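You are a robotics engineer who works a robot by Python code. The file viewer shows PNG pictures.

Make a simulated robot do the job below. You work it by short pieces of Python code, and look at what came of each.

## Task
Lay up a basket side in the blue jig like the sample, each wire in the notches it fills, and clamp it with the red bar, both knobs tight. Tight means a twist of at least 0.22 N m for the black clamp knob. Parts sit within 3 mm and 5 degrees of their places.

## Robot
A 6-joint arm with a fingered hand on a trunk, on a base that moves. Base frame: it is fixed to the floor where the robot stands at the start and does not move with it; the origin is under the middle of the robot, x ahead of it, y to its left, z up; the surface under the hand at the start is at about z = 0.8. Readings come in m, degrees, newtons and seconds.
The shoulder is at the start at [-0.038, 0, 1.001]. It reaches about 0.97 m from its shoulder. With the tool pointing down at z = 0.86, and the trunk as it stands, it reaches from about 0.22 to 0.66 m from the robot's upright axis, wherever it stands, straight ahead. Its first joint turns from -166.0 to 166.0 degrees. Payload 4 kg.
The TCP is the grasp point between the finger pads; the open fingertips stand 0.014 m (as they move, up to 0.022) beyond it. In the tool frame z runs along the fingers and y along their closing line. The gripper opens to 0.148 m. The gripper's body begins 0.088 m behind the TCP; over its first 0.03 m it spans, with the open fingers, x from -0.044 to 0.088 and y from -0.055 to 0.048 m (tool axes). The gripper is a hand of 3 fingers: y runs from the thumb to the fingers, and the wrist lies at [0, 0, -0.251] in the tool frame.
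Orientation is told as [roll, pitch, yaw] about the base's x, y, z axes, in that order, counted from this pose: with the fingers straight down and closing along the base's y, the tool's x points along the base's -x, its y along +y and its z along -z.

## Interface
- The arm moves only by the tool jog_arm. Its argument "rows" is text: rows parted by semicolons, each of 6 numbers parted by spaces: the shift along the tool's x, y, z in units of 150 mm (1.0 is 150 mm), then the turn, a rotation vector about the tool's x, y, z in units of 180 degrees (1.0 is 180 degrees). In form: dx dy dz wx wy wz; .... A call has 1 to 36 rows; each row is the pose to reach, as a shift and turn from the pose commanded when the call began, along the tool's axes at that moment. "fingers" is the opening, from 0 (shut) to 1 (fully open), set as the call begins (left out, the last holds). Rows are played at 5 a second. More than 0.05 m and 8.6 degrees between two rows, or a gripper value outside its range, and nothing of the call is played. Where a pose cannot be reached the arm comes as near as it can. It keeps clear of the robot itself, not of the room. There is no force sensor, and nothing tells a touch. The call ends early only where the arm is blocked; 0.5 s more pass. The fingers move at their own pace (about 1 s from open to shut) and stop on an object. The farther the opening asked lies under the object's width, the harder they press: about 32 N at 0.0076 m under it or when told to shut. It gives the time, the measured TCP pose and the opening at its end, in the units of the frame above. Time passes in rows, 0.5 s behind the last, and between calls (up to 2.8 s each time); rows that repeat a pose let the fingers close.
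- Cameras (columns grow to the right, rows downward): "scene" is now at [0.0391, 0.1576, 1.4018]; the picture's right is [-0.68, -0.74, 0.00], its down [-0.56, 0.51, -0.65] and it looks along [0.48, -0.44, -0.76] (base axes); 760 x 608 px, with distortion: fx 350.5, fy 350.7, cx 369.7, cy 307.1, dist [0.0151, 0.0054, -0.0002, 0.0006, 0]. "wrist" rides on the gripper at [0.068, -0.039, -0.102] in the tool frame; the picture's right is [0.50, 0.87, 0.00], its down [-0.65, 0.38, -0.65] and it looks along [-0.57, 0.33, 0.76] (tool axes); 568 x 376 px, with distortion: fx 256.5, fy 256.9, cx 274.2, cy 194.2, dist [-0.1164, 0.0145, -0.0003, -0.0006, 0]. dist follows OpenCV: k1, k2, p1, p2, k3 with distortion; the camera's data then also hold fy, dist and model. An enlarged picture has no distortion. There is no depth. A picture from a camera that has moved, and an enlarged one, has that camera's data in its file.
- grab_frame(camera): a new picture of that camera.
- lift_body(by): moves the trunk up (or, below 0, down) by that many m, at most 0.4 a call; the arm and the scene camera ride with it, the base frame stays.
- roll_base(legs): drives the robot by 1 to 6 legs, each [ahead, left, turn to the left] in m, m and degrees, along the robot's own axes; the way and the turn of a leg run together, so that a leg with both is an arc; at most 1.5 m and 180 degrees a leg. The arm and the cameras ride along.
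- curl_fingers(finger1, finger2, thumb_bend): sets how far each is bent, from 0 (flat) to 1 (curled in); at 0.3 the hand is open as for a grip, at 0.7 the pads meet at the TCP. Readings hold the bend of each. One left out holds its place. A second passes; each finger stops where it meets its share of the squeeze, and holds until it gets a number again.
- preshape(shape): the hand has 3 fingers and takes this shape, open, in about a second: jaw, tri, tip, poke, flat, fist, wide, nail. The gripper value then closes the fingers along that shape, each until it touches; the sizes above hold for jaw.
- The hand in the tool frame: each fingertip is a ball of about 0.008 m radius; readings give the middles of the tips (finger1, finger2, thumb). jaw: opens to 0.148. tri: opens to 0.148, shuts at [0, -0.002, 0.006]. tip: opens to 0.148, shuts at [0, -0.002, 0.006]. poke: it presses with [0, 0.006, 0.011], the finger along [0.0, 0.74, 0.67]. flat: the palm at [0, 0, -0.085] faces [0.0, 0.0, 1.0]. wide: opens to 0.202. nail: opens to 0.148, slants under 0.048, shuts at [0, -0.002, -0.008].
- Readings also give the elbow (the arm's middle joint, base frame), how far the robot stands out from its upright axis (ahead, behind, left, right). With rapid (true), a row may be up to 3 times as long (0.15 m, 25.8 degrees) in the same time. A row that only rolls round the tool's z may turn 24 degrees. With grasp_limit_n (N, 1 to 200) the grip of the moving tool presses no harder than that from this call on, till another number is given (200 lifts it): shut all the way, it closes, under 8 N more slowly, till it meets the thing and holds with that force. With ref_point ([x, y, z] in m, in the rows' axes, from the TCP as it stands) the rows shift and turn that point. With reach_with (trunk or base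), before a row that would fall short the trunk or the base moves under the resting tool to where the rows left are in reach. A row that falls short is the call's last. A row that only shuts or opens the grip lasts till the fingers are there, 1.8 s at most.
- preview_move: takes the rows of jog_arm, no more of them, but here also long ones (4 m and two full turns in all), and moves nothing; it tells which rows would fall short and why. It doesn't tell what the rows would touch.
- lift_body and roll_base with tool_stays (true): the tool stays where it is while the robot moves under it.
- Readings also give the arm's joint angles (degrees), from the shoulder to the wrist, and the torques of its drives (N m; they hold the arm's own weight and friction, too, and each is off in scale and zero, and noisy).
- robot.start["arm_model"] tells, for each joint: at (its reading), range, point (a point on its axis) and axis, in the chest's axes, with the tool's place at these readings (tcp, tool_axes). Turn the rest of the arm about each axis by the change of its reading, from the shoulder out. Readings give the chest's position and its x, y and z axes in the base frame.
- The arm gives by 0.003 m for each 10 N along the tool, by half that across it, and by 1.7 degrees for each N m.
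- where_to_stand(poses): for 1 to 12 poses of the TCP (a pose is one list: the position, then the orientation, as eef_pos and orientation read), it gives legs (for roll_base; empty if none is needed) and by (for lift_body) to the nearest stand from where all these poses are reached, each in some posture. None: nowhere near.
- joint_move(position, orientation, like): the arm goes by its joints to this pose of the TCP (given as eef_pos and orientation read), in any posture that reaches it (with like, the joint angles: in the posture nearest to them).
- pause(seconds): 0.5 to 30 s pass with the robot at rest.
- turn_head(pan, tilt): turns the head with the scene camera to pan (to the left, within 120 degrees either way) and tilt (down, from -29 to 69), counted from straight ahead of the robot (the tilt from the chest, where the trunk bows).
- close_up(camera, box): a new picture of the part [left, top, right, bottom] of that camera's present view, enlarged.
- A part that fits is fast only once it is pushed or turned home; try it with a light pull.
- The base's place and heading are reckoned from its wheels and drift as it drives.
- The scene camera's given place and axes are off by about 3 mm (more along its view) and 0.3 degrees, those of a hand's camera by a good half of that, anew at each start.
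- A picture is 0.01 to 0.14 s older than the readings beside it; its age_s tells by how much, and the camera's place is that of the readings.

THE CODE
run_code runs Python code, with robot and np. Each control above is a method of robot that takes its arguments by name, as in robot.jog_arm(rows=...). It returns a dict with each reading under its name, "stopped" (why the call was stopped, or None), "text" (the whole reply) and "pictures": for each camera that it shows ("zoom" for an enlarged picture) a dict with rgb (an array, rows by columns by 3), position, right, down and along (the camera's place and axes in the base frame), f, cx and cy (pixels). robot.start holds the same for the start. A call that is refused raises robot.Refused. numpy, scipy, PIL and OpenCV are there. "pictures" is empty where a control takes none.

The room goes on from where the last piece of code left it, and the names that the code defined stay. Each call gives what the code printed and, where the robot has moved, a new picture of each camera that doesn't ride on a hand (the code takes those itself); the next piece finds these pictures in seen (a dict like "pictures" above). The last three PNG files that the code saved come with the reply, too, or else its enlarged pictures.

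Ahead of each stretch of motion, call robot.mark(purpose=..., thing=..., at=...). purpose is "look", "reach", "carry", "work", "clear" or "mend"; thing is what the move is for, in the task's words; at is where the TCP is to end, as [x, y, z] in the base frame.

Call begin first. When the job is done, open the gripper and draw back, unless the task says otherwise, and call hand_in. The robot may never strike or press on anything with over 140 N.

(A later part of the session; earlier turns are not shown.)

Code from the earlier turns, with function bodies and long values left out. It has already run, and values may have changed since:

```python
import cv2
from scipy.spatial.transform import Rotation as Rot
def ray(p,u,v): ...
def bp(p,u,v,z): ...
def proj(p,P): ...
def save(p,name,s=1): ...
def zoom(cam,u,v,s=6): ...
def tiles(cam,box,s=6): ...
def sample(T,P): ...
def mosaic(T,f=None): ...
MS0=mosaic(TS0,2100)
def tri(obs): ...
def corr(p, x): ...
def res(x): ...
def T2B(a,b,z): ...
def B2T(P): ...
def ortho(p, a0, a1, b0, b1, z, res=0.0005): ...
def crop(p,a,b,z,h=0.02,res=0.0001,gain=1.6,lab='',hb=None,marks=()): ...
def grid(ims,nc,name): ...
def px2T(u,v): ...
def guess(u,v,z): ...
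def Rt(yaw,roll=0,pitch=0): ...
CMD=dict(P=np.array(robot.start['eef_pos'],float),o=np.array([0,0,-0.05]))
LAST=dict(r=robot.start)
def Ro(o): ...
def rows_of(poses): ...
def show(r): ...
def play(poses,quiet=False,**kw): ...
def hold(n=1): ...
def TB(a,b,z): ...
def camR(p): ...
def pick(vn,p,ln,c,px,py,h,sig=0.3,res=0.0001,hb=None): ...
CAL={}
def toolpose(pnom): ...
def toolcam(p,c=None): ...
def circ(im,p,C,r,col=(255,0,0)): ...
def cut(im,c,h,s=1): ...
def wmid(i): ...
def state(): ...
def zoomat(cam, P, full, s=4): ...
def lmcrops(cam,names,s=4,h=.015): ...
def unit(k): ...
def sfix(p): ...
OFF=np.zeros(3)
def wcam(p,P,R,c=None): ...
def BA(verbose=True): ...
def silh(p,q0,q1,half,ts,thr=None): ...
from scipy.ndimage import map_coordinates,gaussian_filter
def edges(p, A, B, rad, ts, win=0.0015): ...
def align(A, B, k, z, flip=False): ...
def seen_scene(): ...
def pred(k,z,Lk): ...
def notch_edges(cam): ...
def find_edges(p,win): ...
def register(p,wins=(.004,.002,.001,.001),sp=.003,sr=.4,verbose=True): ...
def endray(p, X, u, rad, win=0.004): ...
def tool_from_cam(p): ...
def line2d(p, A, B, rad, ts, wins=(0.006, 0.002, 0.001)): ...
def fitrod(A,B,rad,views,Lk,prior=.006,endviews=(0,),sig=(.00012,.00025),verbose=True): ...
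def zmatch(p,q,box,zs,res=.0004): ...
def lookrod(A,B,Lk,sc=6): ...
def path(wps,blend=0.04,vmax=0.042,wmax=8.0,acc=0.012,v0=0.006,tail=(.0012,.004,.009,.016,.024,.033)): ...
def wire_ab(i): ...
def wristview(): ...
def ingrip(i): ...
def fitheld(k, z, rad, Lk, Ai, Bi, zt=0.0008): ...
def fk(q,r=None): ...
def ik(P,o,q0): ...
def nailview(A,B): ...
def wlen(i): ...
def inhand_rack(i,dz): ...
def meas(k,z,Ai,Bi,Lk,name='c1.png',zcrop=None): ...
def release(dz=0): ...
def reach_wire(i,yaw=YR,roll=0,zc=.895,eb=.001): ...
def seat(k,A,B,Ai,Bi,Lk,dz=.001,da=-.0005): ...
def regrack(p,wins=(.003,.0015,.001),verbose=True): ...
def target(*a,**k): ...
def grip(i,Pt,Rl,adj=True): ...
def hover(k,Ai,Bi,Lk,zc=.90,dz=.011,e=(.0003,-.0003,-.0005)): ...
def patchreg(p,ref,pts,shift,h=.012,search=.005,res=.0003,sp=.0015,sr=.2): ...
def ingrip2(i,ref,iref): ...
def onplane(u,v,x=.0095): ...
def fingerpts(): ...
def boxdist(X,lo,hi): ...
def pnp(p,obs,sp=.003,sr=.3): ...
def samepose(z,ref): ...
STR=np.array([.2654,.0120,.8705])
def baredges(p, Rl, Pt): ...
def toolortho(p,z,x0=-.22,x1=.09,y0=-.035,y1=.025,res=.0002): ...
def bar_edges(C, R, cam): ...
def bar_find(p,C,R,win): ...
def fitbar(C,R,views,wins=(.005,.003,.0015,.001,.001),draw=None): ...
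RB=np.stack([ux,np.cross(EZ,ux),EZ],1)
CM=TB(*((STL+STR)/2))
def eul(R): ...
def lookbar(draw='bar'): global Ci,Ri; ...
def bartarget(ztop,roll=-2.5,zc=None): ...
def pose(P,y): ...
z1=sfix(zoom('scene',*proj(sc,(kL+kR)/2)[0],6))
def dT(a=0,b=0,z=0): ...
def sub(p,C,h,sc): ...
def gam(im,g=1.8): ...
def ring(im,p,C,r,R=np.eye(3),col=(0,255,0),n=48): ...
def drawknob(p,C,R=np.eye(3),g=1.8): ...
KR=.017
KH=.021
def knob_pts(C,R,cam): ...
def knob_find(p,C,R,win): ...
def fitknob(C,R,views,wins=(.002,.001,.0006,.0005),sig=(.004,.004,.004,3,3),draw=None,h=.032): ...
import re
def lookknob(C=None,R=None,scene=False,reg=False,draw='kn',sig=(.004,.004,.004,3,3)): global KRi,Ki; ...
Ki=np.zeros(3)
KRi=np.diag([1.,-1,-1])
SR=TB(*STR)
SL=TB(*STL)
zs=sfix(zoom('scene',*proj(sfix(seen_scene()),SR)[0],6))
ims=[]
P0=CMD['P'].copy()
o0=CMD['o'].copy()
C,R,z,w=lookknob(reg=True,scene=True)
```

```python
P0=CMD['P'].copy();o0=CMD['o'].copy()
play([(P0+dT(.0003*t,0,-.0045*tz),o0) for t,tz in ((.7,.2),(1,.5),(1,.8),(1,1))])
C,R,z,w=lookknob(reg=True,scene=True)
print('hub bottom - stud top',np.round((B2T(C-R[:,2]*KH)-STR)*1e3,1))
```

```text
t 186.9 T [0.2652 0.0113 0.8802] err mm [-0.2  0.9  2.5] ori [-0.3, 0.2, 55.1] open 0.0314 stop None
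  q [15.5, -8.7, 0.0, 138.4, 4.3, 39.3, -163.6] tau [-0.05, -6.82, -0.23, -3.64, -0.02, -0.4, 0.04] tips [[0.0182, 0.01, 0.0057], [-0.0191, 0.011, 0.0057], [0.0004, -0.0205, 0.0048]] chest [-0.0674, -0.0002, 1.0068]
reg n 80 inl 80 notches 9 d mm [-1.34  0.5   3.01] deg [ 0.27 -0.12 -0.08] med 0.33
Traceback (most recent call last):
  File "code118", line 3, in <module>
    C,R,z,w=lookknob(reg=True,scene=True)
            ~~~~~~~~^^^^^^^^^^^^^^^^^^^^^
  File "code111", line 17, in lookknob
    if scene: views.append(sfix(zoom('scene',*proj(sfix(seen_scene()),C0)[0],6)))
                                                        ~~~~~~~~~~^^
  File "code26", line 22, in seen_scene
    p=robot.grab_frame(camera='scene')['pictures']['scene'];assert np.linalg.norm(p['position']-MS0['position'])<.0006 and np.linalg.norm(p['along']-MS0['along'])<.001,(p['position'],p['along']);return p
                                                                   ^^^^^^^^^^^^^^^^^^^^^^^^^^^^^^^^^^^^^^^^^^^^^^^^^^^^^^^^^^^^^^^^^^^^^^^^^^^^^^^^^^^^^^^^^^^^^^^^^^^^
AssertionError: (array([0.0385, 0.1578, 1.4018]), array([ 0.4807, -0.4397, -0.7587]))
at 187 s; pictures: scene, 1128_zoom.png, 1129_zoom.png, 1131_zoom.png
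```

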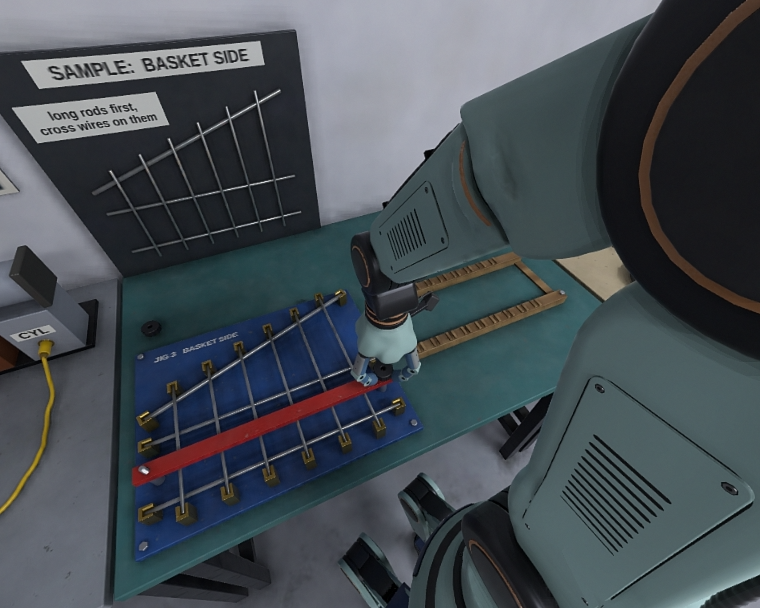

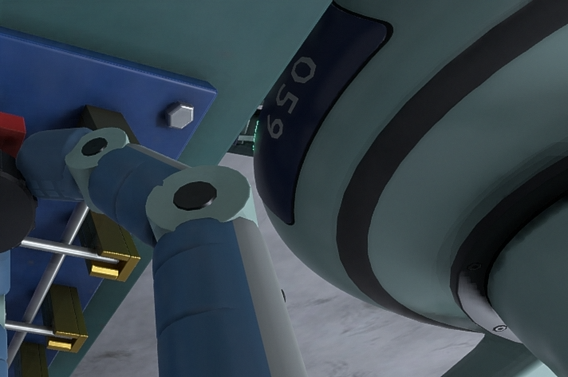

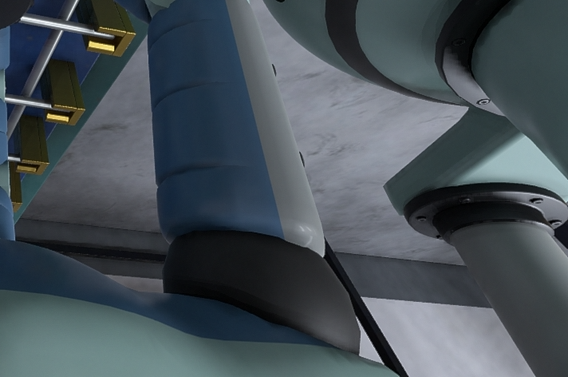

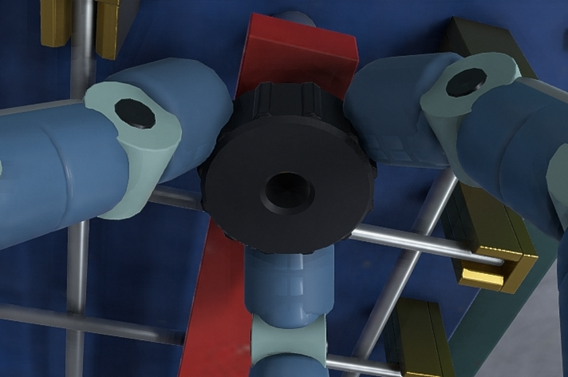

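```python
_R0=camR(MS0);_Rc=camR(CAL['s0'])
def _orth(R): U,_,Vt=np.linalg.svd(R);return U@Vt
SDR=_orth(_R0).T@_orth(_Rc);SDP=_orth(_R0).T@(CAL['s0']['position']-MS0['position'])
def sfix(p):
    R=_orth(camR(p));R2=R@SDR
    return {**p,'position':np.array(p['position'])+R@SDP,'right':R2[:,0],'down':R2[:,1],'along':R2[:,2]}
def seen_scene(): return robot.grab_frame(camera='scene')['pictures']['scene']
def lookknob(C=None,R=None,scene=False,reg=False,draw='kn',sig=(.004,.004,.004,3,3),wins=(.002,.001,.0006,.0005)):
    global Ki,KRi
    w=wristview() if reg else None
    if reg: w=register(w)
    f=robot.grab_frame(camera='wrist')['pictures']['wrist']
    uv=proj(toolcam(f),Ki)[0];z=zoom('wrist',uv[0],uv[1],2.6)
    z=samepose(z,w) if reg else wcam(z,CMD['P']+OFF,Ro(CMD['o']))
    Pt,Rl=tool_from_cam(z);C0=Pt+Rl@Ki if C is None else C;R0=Rl@KRi if R is None else R;views=[z]
    if scene: views.append(sfix(zoom('scene',*proj(sfix(seen_scene()),C0)[0],6)))
    C,R=fitknob(C0,R0,views,draw=draw,sig=sig,wins=wins);Ki=Rl.T@(C-Pt);KRi=Rl.T@R
    print('knob',B2T(C),'axis deg',np.round(np.degrees(B2T(R[:,2])[:2]),1),'in tool mm',np.round(Ki*1e3,2),'tilt in tool',np.round(np.degrees(KRi[:2,2]),1),'TCP',B2T(Pt),'true-cmd',np.round(B2T(Pt-CMD['P'])*1e3,1))
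    return C,R,z,w
C,R,z,w=lookknob(reg=True,scene=True)
print('hub bottom - stud top',np.round((B2T(C-R[:,2]*KH)-STR)*1e3,1),'cmd',B2T(CMD['P']))
for rows in ('0 0 0.001 0 0 0.13','0.002 0 0.001 0 0 0.13'):
    print(robot.preview_move(rows=rows)['text'])
```

```text
reg n 80 inl 79 notches 9 d mm [-1.35  0.51  2.97] deg [ 0.26 -0.12 -0.08] med 0.31
knob edges [{'hole': 28, 'rim': 38, 'top': 8}, {'hole': 28, 'rim': 46, 'top': 11}] inl 114 med 1.1
knob [0.2653 0.0121 0.8823] axis deg [ 0.6 -0.8] in tool mm [-0.93 -0.25 -2.79] tilt in tool [ 0.7 -1. ] TCP [0.2648 0.0113 0.8795] true-cmd [-0.6  0.8  1.8]
hub bottom - stud top [-0.3  0.4 -9.2] cmd [0.2654 0.0105 0.8777]
every row is in reach
fingertips at the last pose, as now bent (base frame): [[0.234, -0.075, 0.872], [0.265, -0.054, 0.872], [0.266, -0.092, 0.872]]
every row is in reach
fingertips at the last pose, as now bent (base frame): [[0.234, -0.075, 0.872], [0.265, -0.055, 0.872], [0.266, -0.092, 0.872]]
at 187 s; pictures: scene, kn.png
```

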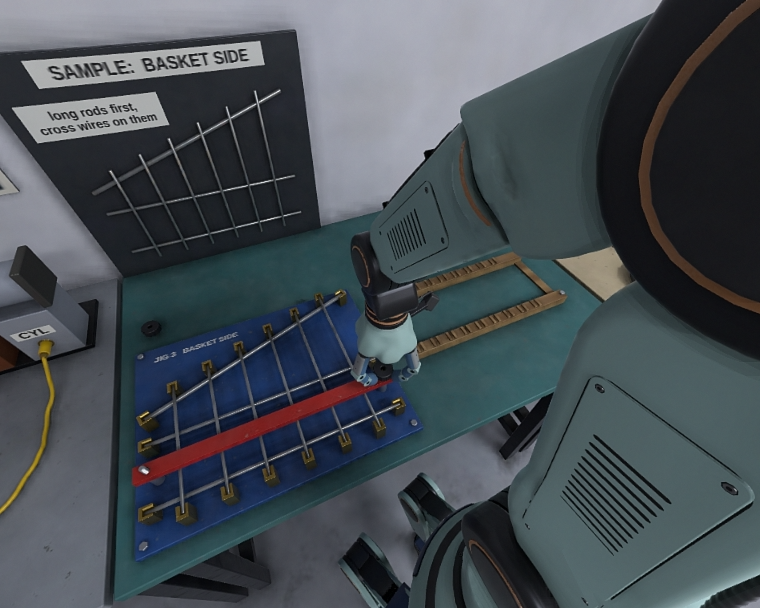

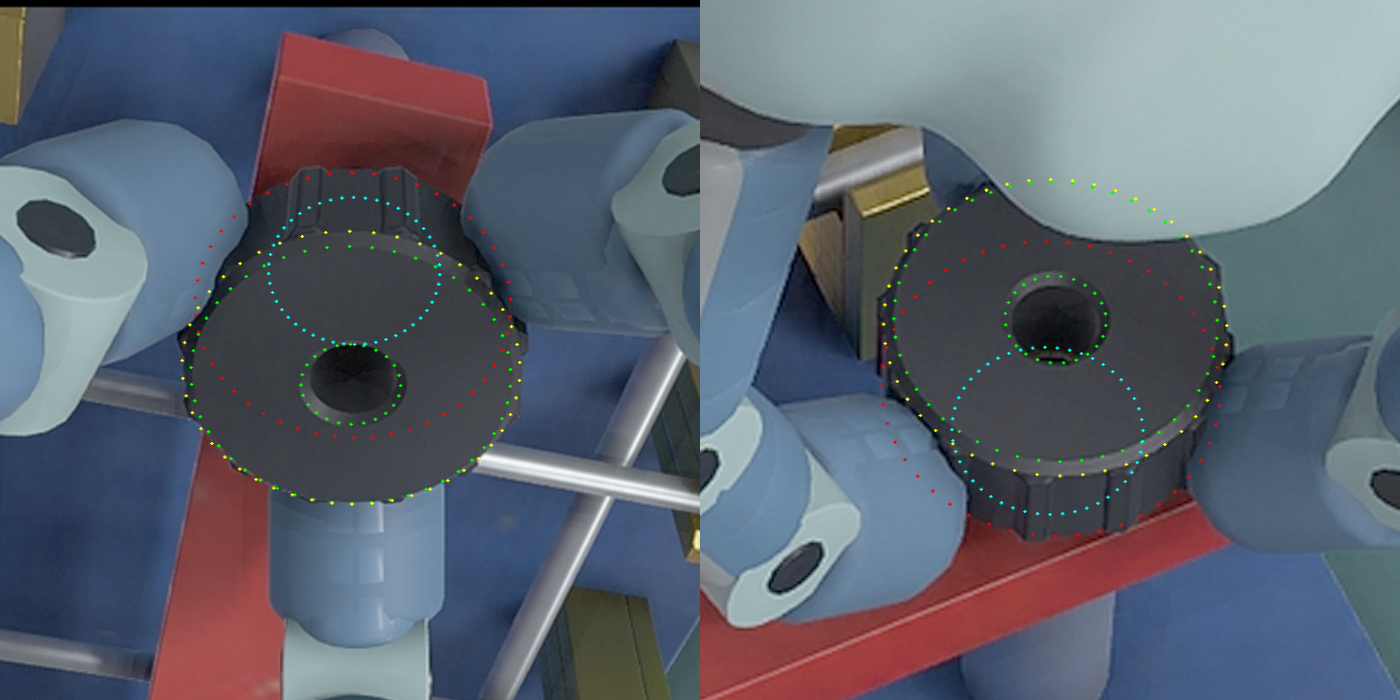

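```python
def spinrows(dyaw,P1=None,step=23.,ramp=(.45,.85),tail=(.3,.7),tP=None):
    # dyaw<0: clockwise seen from above
    L=abs(dyaw)
    for n in range(1,40):
        v=np.minimum(np.r_[ramp,[1]*40][:n],np.r_[tail,[1]*40][:n][::-1])*step
        if v.sum()>=L: break
    s=np.cumsum(v)/v.sum();P0=CMD['P'].copy();P1=P0 if P1 is None else P1
    return [(P0+(P1-P0)*(t if tP is None else tP(t)),CMD['o']+np.array([0,0,dyaw*t])) for t in s]
def rows_of(poses):
    Pc=CMD['P'];Rc=Ro(CMD['o']);out=[]
    for P,o in poses:
        d=Rc.T@(np.array(P)-Pc)/.15;w=Rot.from_matrix(Rc.T@Ro(o)).as_rotvec()/np.pi
        dy=o[2]-CMD['o'][2]
        if abs(dy)>170:
            assert np.abs(np.array(o[:2])).max()<1e-6 and np.abs(CMD['o'][:2]).max()<1e-6
            w=np.array([0,0,-dy/180])
        out.append(' '.join(f'{v:.6f}' for v in np.r_[d,w]))
    return '; '.join(out)
print(CMD)
PA=TB(.2656,.0112,.8775)
robot.mark(purpose='work',thing='clamp knob',at=[float(x) for x in PA])
poses=spinrows(-328,PA);print(len(poses));print(robot.preview_move(rows=rows_of(poses))['text'])
try:
    play(poses)
except robot.Refused as e:
    print('refused',e)
C,R,z,w=lookknob(reg=True,scene=True)
```

```text
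{'P': array([ 0.255 , -0.0743,  0.8777]), 'o': array([ 0.,  0., 55.])}
16
every row is in reach
fingertips at the last pose, as now bent (base frame): [[0.244, -0.091, 0.872], [0.245, -0.054, 0.872], [0.276, -0.074, 0.872]]
t 190.6 T [0.2669 0.0114 0.8783] err mm [1.3 0.2 0.8] ori [-0.2, 0.0, 87.1] open 0.0301 stop None
  q [15.7, -8.5, 0.0, 138.3, 4.8, 39.2, 163.8] tau [-0.27, -7.09, -0.15, -4.92, 0.31, -0.72, 0.12] tips [[0.018, 0.0108, 0.0054], [-0.0196, 0.0104, 0.0046], [0.0004, -0.0205, 0.0048]] chest [-0.0675, -0.0005, 1.0068]
reg n 67 inl 65 notches 10 d mm [-0.77 -0.35  2.27] deg [ 0.15 -0.06 -0.23] med 0.34
knob edges [{'hole': 28, 'rim': 46, 'top': 6}, {'hole': 17, 'rim': 27, 'top': 14}] inl 102 med 0.77
knob [0.2652 0.012  0.8816] axis deg [0.5 0.1] in tool mm [-0.59  0.21 -2.81] tilt in tool [ 0.1 -0.7] TCP [0.2655 0.0115 0.8788] true-cmd [-0.1  0.3  1.3]
at 191 s; pictures: scene, kn.png
```

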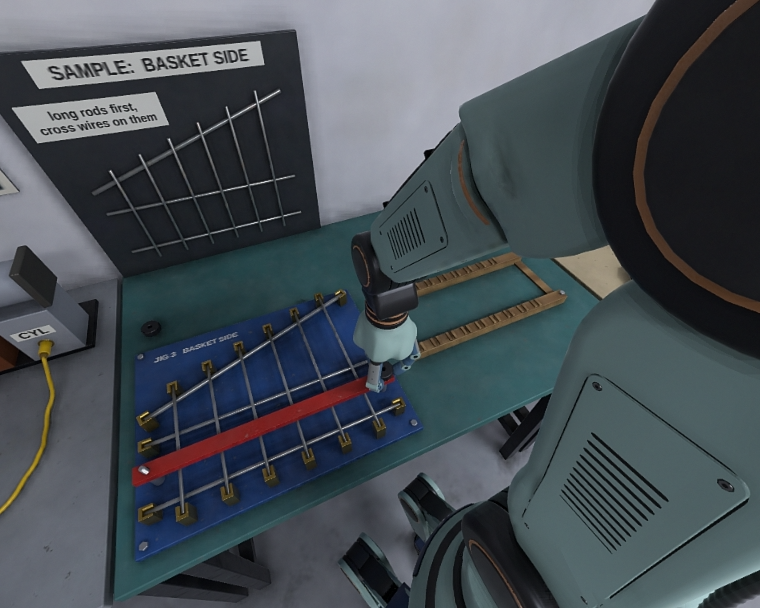

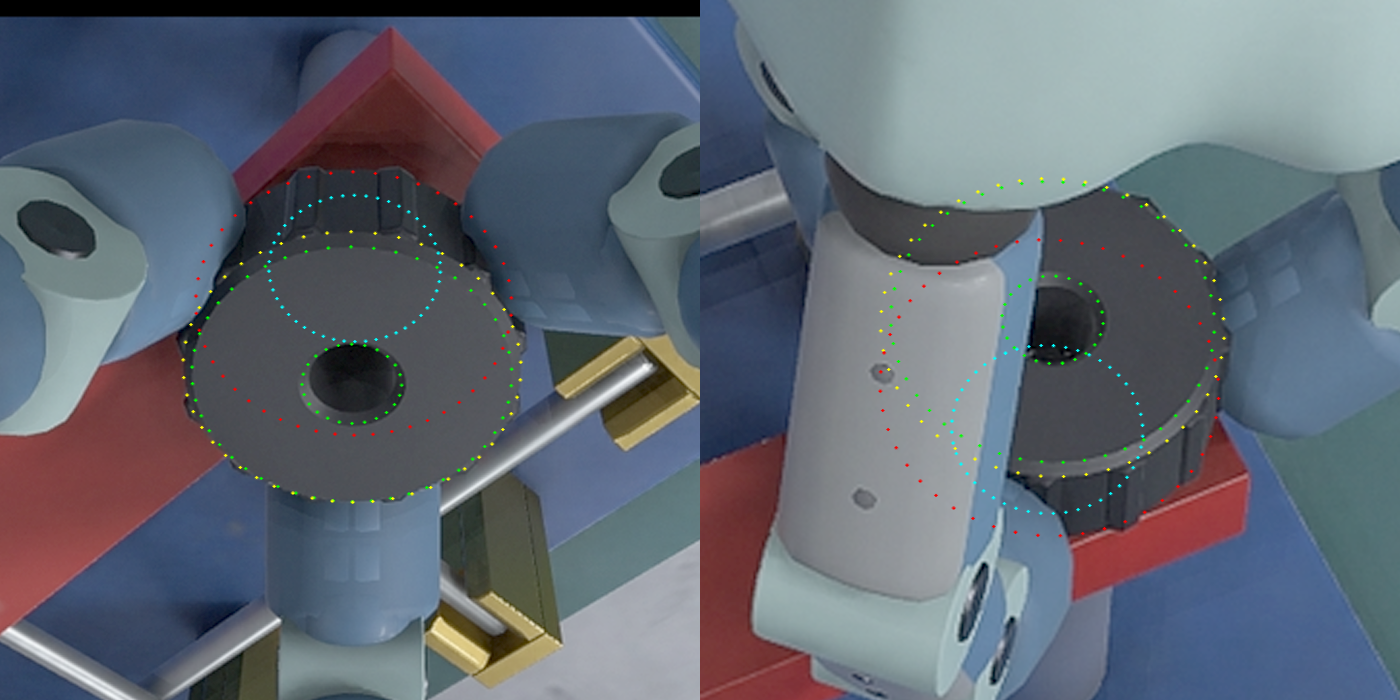

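```python
def rewind(AB,z,dyaw=328,op=.046):
    P1=TB(AB[0],AB[1],z);P0=CMD['P'].copy()
    first=[(P0+(P1-P0)*.3,CMD['o'].copy())]
    return play(first+spinrows(dyaw,P1,tP=lambda t:min(1,.5+t*4)),fingers=op/.148,quiet=True)
def stroke(dz,dyaw=-328,lim=12,nh=2,**kw):
    return play(hold(nh)+spinrows(dyaw,CMD['P']+np.array([0,0,dz]),**kw),fingers=0,grasp_limit_n=lim)
AB=(.2655,.0115)
rewind(AB,.8812)
stroke(-.002)
C,R,z,w=lookknob(reg=True,scene=True)
```

```text
t 198.9 T [0.265  0.0116 0.8794] err mm [-0.5  0.1  0.2] ori [0.0, -0.2, 87.3] open 0.0301 stop None
  q [15.8, -8.5, 0.0, 138.3, 5.0, 39.6, 163.5] tau [0.59, -9.02, -0.2, -5.2, -0.1, 0.06, 0.08] tips [[0.0191, 0.0113, 0.0063], [-0.0186, 0.0111, 0.0058], [0.0003, -0.0217, 0.0048]] chest [-0.067, -0.0003, 1.0068]
reg n 67 inl 64 notches 10 d mm [-0.55 -0.08  0.24] deg [-0.24  0.31 -0.47] med 0.3
knob edges [{'hole': 23, 'rim': 42, 'top': 3}, {'hole': 18, 'rim': 20, 'top': 13}] inl 62 med 1.79
knob [0.2641 0.0119 0.8818] axis deg [3.9 3.7] in tool mm [-0.09  0.54 -2.88] tilt in tool [-2.7 -4.7] TCP [0.2646 0.012  0.879 ] true-cmd [-0.9  0.5 -0.2]
at 199 s; pictures: scene, kn.png
```

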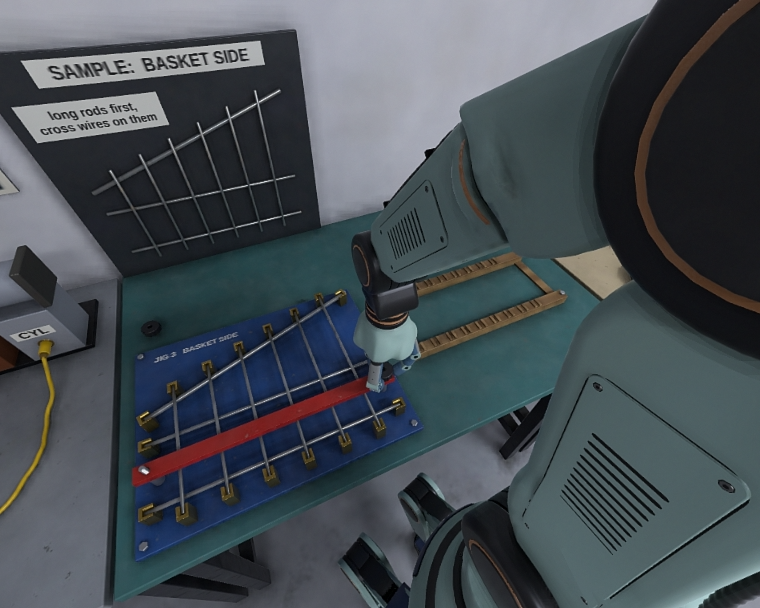

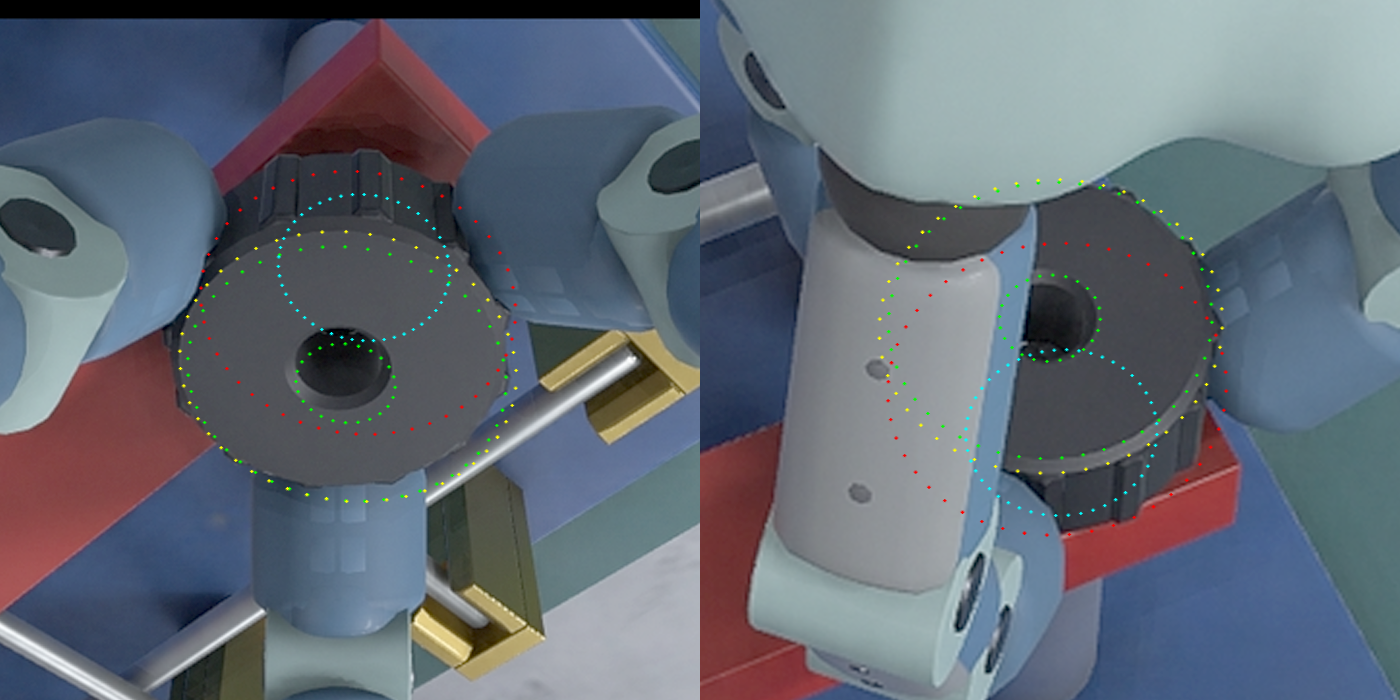

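```python
import io,contextlib
def ribphase(z,C):
    # angle of the ribs (12) seen on the near wall, world frame
    v=z['position']-C;a0=np.degrees(np.arctan2(v[1],v[0]));g=gaussian_filter(gam(z['rgb']).astype(np.float32).mean(2),.7)
    th=np.arange(-36,36,.25)+a0;out=[]
    for d in np.linspace(.004,.010,13):
        X=C+np.stack([np.cos(np.radians(th))*(KR+.0002),np.sin(np.radians(th))*(KR+.0002),np.full(th.shape,-d)],1);uv=proj(z,X)
        out.append(map_coordinates(g,[uv[:,1],uv[:,0]],order=1))
    y=np.mean(out,0);e=np.abs(np.gradient(y));wn=np.abs(th-a0)<30
    ph=np.degrees(np.angle((e[wn]*np.exp(1j*np.radians(th[wn])*12)).sum()))/12
    return ph%30
def onstud(S,zs=None,draw='kn',scene=True):
    global Ki,KRi
    w=register(wristview(),verbose=False)
    f=robot.grab_frame(camera='wrist')['pictures']['wrist'];uv=proj(toolcam(f),np.array([0,0,-.001]))[0]
    z=samepose(zoom('wrist',uv[0],uv[1],2.6),w);views=[z]
    if scene: views.append(sfix(zoom('scene',*proj(sfix(seen_scene()),S)[0],6)))
    best=None
    for z0 in (np.arange(.875,.8835,.001) if zs is None else zs):
        C=np.r_[S[:2],z0];n=sum(len(knob_find(p,C,np.eye(3),.0005)) for p in views[:1])
        with contextlib.redirect_stdout(io.StringIO()) as o:
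            try: C,R=fitknob(C,np.eye(3),views[:1],wins=(.001,.0006,.0005),sig=(.0004,.0004,.004,.3,.3))
            except Exception: continue
        inl=int(re.search(r'inl (\d+)',o.getvalue()).group(1))
        if best is None or inl>best[0]: best=(inl,C,R)
    C,R=fitknob(best[1],np.eye(3),views,wins=(.0007,.0005),sig=(.0004,.0004,.004,.3,.3),draw=draw)
    Pt,Rl=tool_from_cam(z);Ki=Rl.T@(C-Pt);KRi=Rl.T@R
    yaw=eul(Rl)[2];ph=ribphase(z,C)
    print('knob',B2T(C),'in tool mm',np.round(Ki*1e3,2),'TCP',B2T(Pt),'true-cmd',np.round(B2T(Pt-CMD['P'])*1e3,1),'yaw',round(yaw,2),'cmd',CMD['o'][2],'rib world',round(ph,1),'rib in hand',round((ph-yaw)%30,1))
    return C,z,w
print('prev z view'); 
C,z,w=onstud(SR)
```

```text
prev z view
knob edges [{'hole': 28, 'rim': 41, 'top': 4}, {'hole': 16, 'rim': 29, 'top': 14}] inl 101 med 0.9
knob [0.2652 0.012  0.8803] in tool mm [ 0.2  -0.57 -1.34] TCP [0.2646 0.012  0.8789] true-cmd [-0.9  0.5 -0.3] yaw -272.45 cmd -273.0 rib world 15.1 rib in hand 17.6
at 199 s; pictures: kn.png
```

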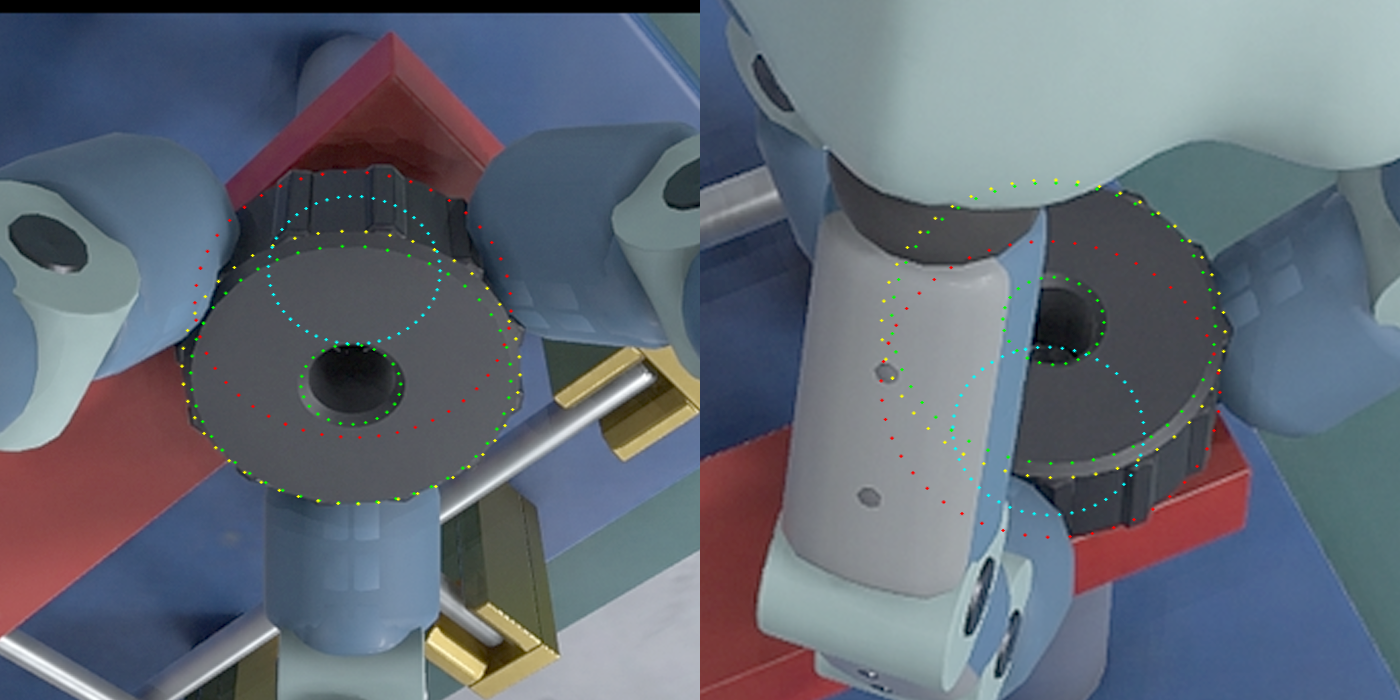

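```python
def barend(S):
    p=sfix(zoom('scene',*proj(sfix(seen_scene()),S)[0],6));return p
def barz(w=None,draw=None):
    full=sfix(seen_scene());C0=np.r_[CM[:2],.856]
    s=sfix(mosaic([zoom('scene',*proj(full,C0+RB[:,0]*t)[0],6) for t in (-.165,0,.165)],2100))
    return fitbar(C0,RB,[s]+([w] if w is not None else []),draw=draw),s
BE0=barend(SL)
AB=(.2657,.0115)
rewind(AB,.8800)
stroke(-.0013)
C,z,w=onstud(SR,zs=np.arange(.878,.8811,.001))
_=barz(w)
```

```text
t 208.3 T [0.2649 0.0119 0.8783] err mm [-0.8  0.4 -0.4] ori [-0.1, -0.2, 86.9] open 0.0269 stop None
  q [15.7, -8.4, 0.0, 138.4, 5.2, 39.0, 163.7] tau [0.43, -8.65, -0.64, -6.5, -0.41, -0.5, 0.0] tips [[0.0192, 0.0113, 0.0059], [-0.0184, 0.0108, 0.0059], [-0.0002, -0.0211, 0.0062]] chest [-0.0671, 0.0, 1.0068]
knob edges [{'hole': 28, 'rim': 40, 'top': 4}, {'hole': 17, 'rim': 31, 'top': 14}] inl 112 med 0.76
knob [0.2652 0.0119 0.8794] in tool mm [ 0.63 -0.25 -1.88] TCP [0.2648 0.0125 0.8775] true-cmd [-0.9  1.  -1.2] yaw -272.91 cmd -273.0 rib world 17.1 rib in hand 20.0
code95:39: RuntimeWarning: invalid value encountered in scalar divide
  k=slice(j-3,j+4);ww=np.maximum(g[k],0)**2;sj=(s[k]*ww).sum()/ww.sum()
Traceback (most recent call last):
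  File "code123", line 12, in <module>
    _=barz(w)
  File "code123", line 6, in barz
    return fitbar(C0,RB,[s]+([w] if w is not None else []),draw=draw),s
           ~~~~~~^^^^^^^^^^^^^^^^^^^^^^^^^^^^^^^^^^^^^^^^^^^^^^^^^^^^
  File "code95", line 54, in fitbar
    s=least_squares(f,x,x_scale=.001,loss='cauchy',f_scale=win/.0008);x=s.x;C=C0+x[:3];R=R0@Rot.from_rotvec(x[3:]).as_matrix()
ValueError: Residuals are not finite in the initial point.
at 208 s; pictures: scene, kn.png
```

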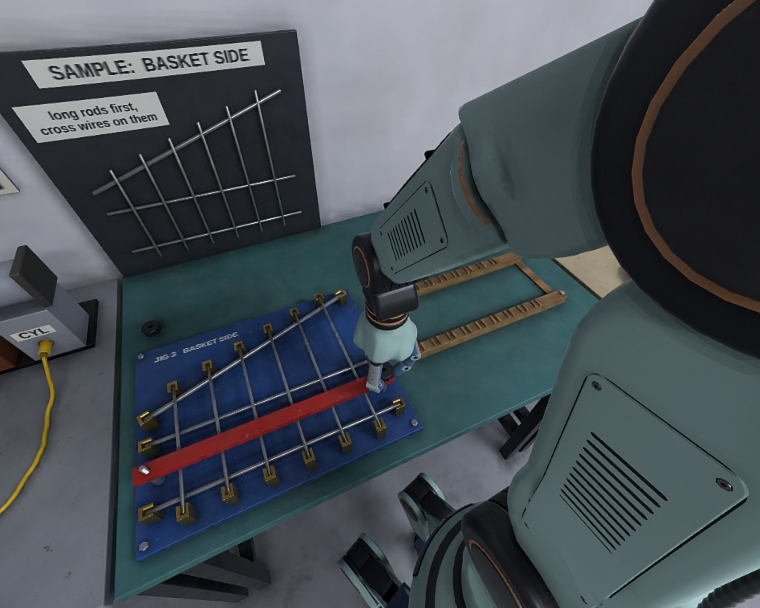

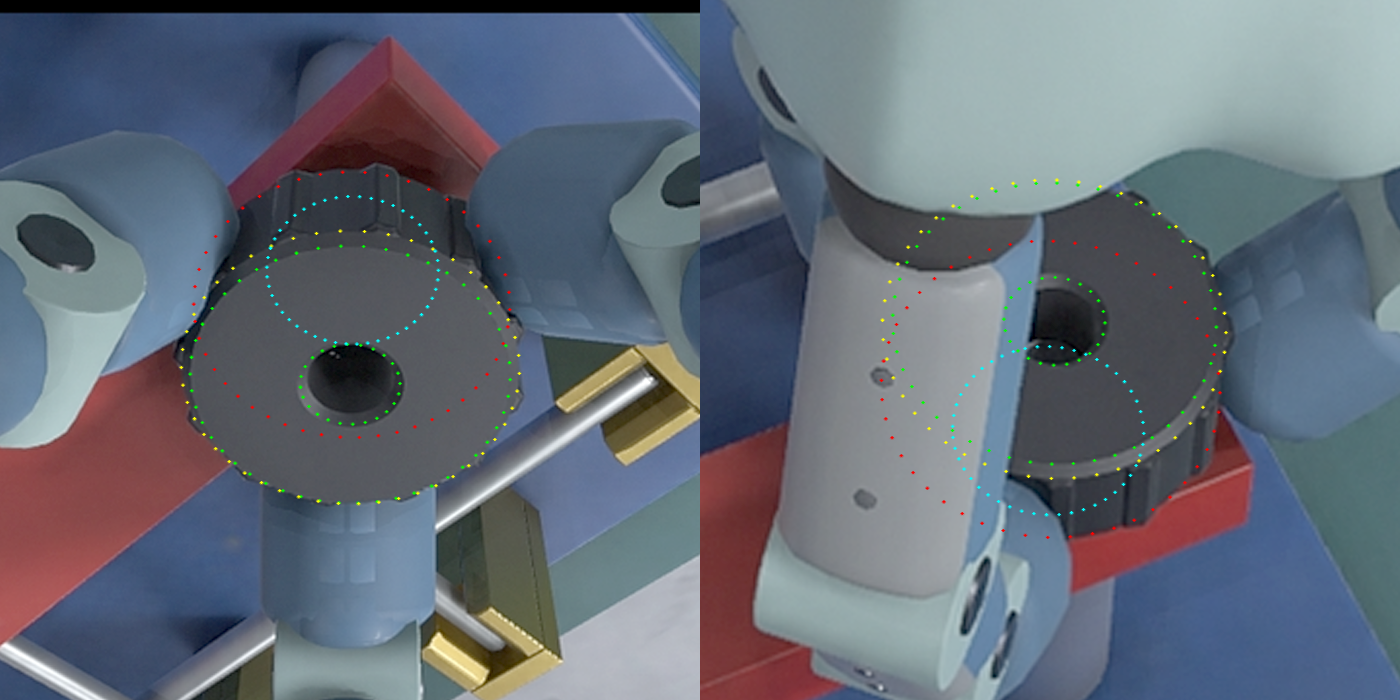

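```python
def endcmp(S,ref,name='be.png'):
    p=barend(S);ims=[crop(q,B2T(S)[0],B2T(S)[1],.856,h=.03,res=.0001) for q in (ref,p)]
    a_,b_=[gaussian_filter((im[...,0].astype(np.float32)-im[...,1])[20:,20:],1) for im in ims]
    sh,_=cv2.phaseCorrelate(a_,b_,cv2.createHanningWindow(a_.shape[::-1],cv2.CV_32F));print('bar end shift mm (right,down)',np.round(np.array(sh)*.1,2))
    grid(ims,2,name)
rewind(AB,.8792)
stroke(-.0011)
C,z,w=onstud(SR,zs=np.arange(.877,.8801,.001))
endcmp(SL,BE0)
```

```text
t 217.7 T [0.2656 0.0119 0.8759] err mm [-0.1  0.4 -2.2] ori [0.1, -0.2, 86.9] open 0.0292 stop None
  q [15.7, -8.2, 0.0, 138.4, 5.2, 39.0, 163.8] tau [0.18, -8.34, -0.08, -4.89, -0.21, 0.07, 0.1] tips [[0.02, 0.0109, 0.0056], [-0.0189, 0.0109, 0.0065], [-0.0004, -0.0202, 0.0058]] chest [-0.067, -0.0002, 1.0068]
knob edges [{'hole': 28, 'rim': 44, 'top': 3}, {'hole': 19, 'rim': 27, 'top': 14}] inl 99 med 1.09
knob [0.2652 0.012  0.878 ] in tool mm [ 0.18  0.16 -1.32] TCP [0.2653 0.0122 0.8766] true-cmd [-0.4  0.7 -1.5] yaw -272.85 cmd -273.0 rib world 18.8 rib in hand 21.6
bar end shift mm (right,down) [-0.02  0.02]
at 218 s; pictures: scene, kn.png, be.png
```

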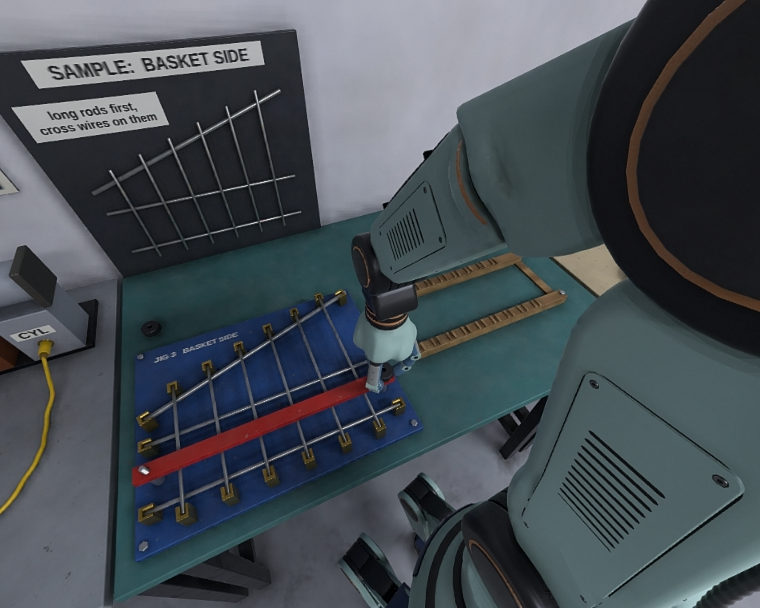

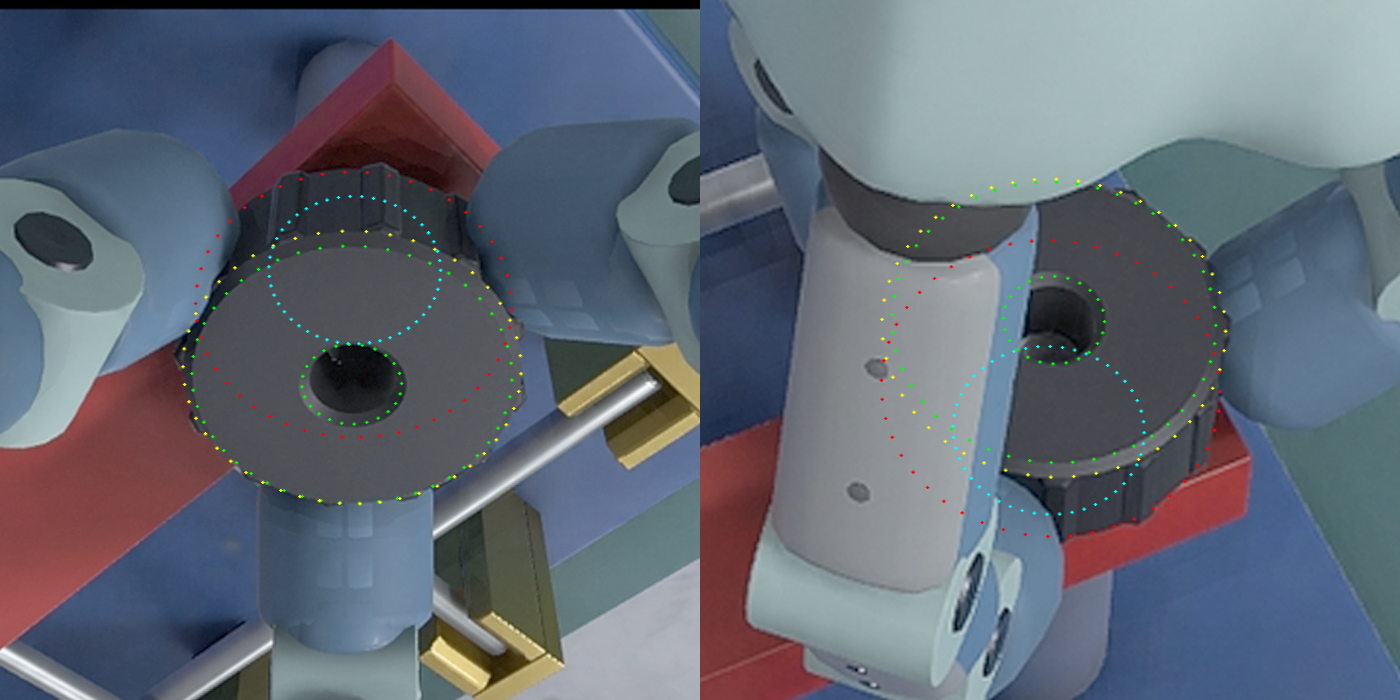

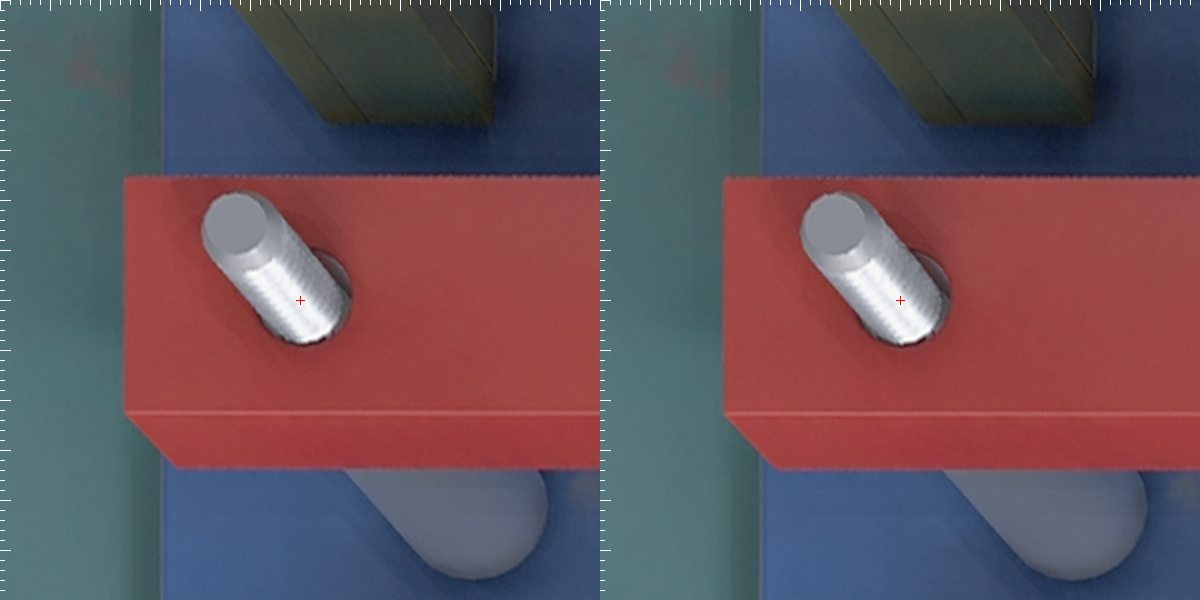

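```python
rewind(AB,.8782)
stroke(-.0005,dyaw=-178)
C,z,w=onstud(SR,zs=np.arange(.876,.8791,.001))
endcmp(SL,BE0)
```

```text
t 225.5 T [0.2652 0.0111 0.876 ] err mm [-0.5 -0.4 -1.7] ori [-0.1, -0.2, -123.1] open 0.0294 stop None
  q [15.4, -8.2, 0.0, 138.3, 4.3, 39.2, 14.6] tau [-0.83, -8.77, -0.43, -5.87, 0.66, -0.1, 0.17] tips [[0.0196, 0.0105, 0.005], [-0.0181, 0.0112, 0.0054], [0.0002, -0.0224, 0.0056]] chest [-0.0672, -0.0005, 1.0068]
knob edges [{'hole': 28, 'rim': 40, 'top': 3}, {'hole': 16, 'rim': 26, 'top': 2}] inl 77 med 0.97
knob [0.2653 0.012  0.8773] in tool mm [ 0.52 -0.49 -0.39] TCP [0.2656 0.0113 0.8769] true-cmd [-0.1 -0.2 -0.8] yaw -122.31 cmd -123.0 rib world 19.1 rib in hand 21.5
bar end shift mm (right,down) [-0.02 -0.01]
at 225 s; pictures: scene, kn.png, be.png
```

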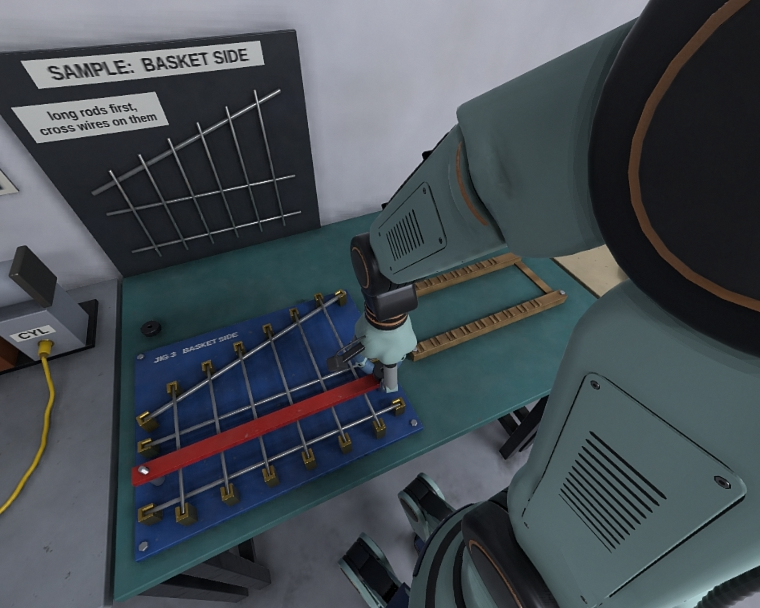

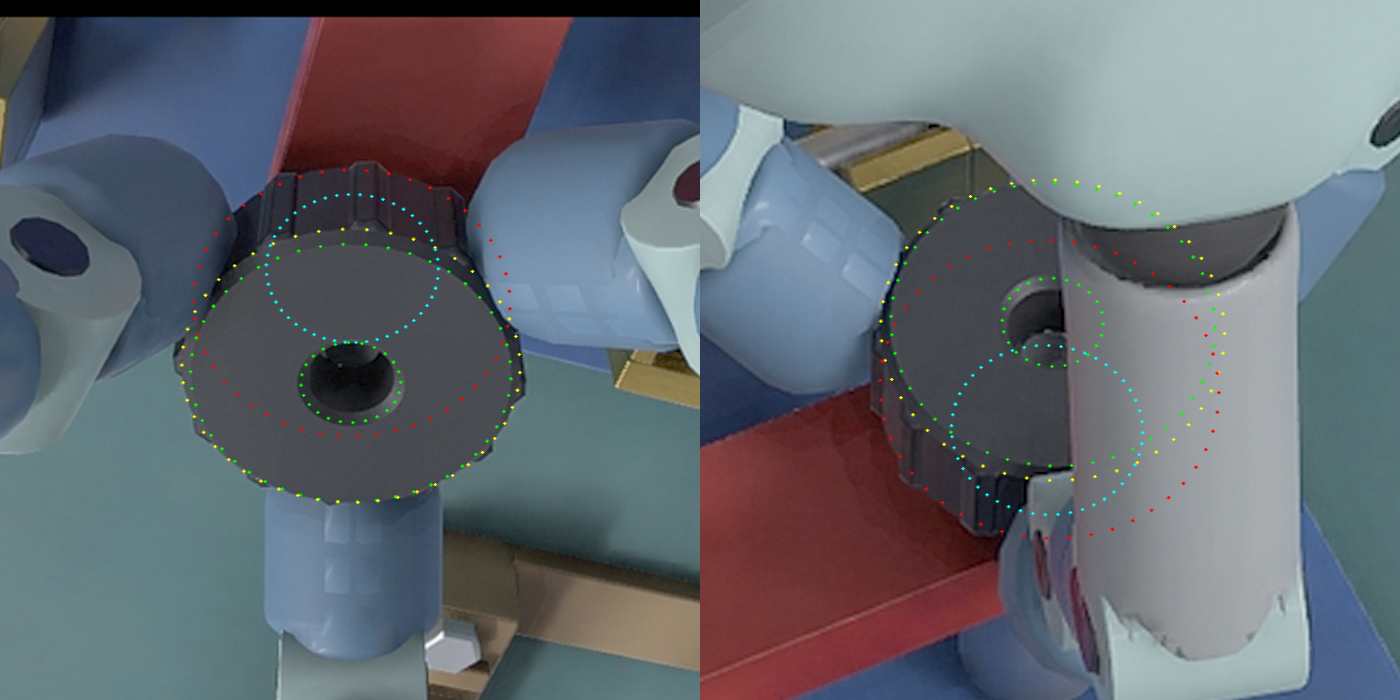

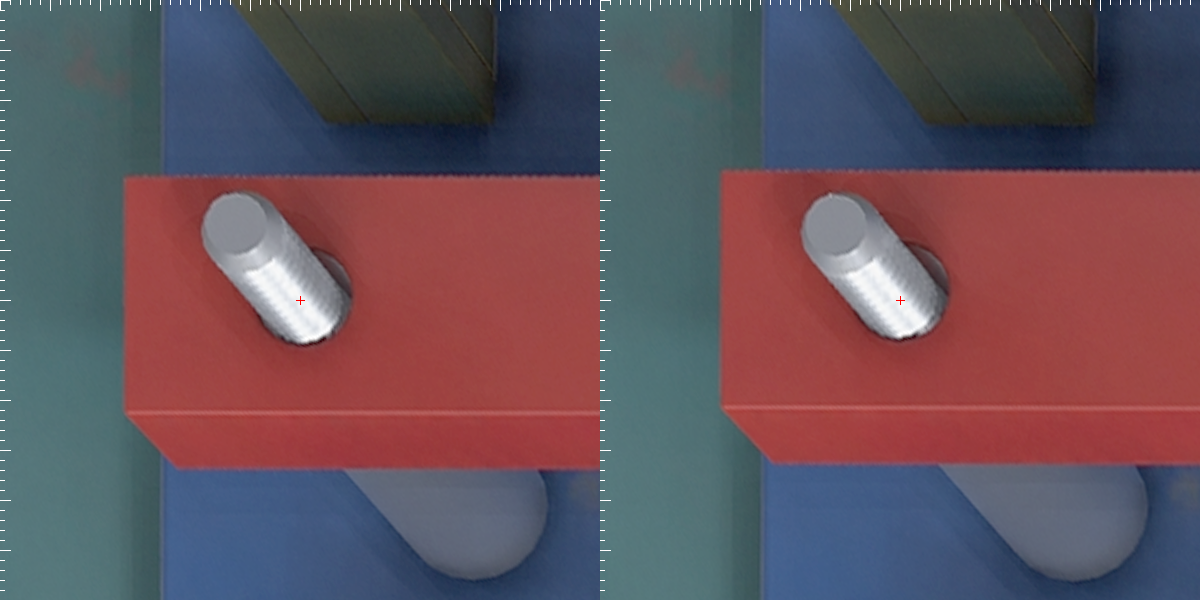

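```python
f=sfix(seen_scene())
m=sfix(mosaic(tiles('scene',[60,400,560,608],3),900));save(gam(m['rgb'],1.8),'floor.png')
print(m['rgb'].shape)
print({k:v for k,v in LAST['r'].items() if k in('stands out','robot x, y, heading','chest position')})
print({k:v for k,v in robot.start.items() if k in('stands out','robot x, y, heading','chest position')})
wv=wristview();save(gam(wv['rgb'],1.5),'w.png')
```

```text
(655, 1487, 3)
{'robot x, y, heading': [0.0008, -0.0019, -0.2], 'stands out': [0.317, 0.316, 0.356, 0.26], 'chest position': [-0.0672, -0.0005, 1.0068]}
{'robot x, y, heading': [0.0008, -0.0019, -0.2], 'stands out': [0.299, 0.316, 0.356, 0.435], 'chest position': [-0.067, -0.0003, 1.0068]}
at 225 s; pictures: floor.png, w.png
```

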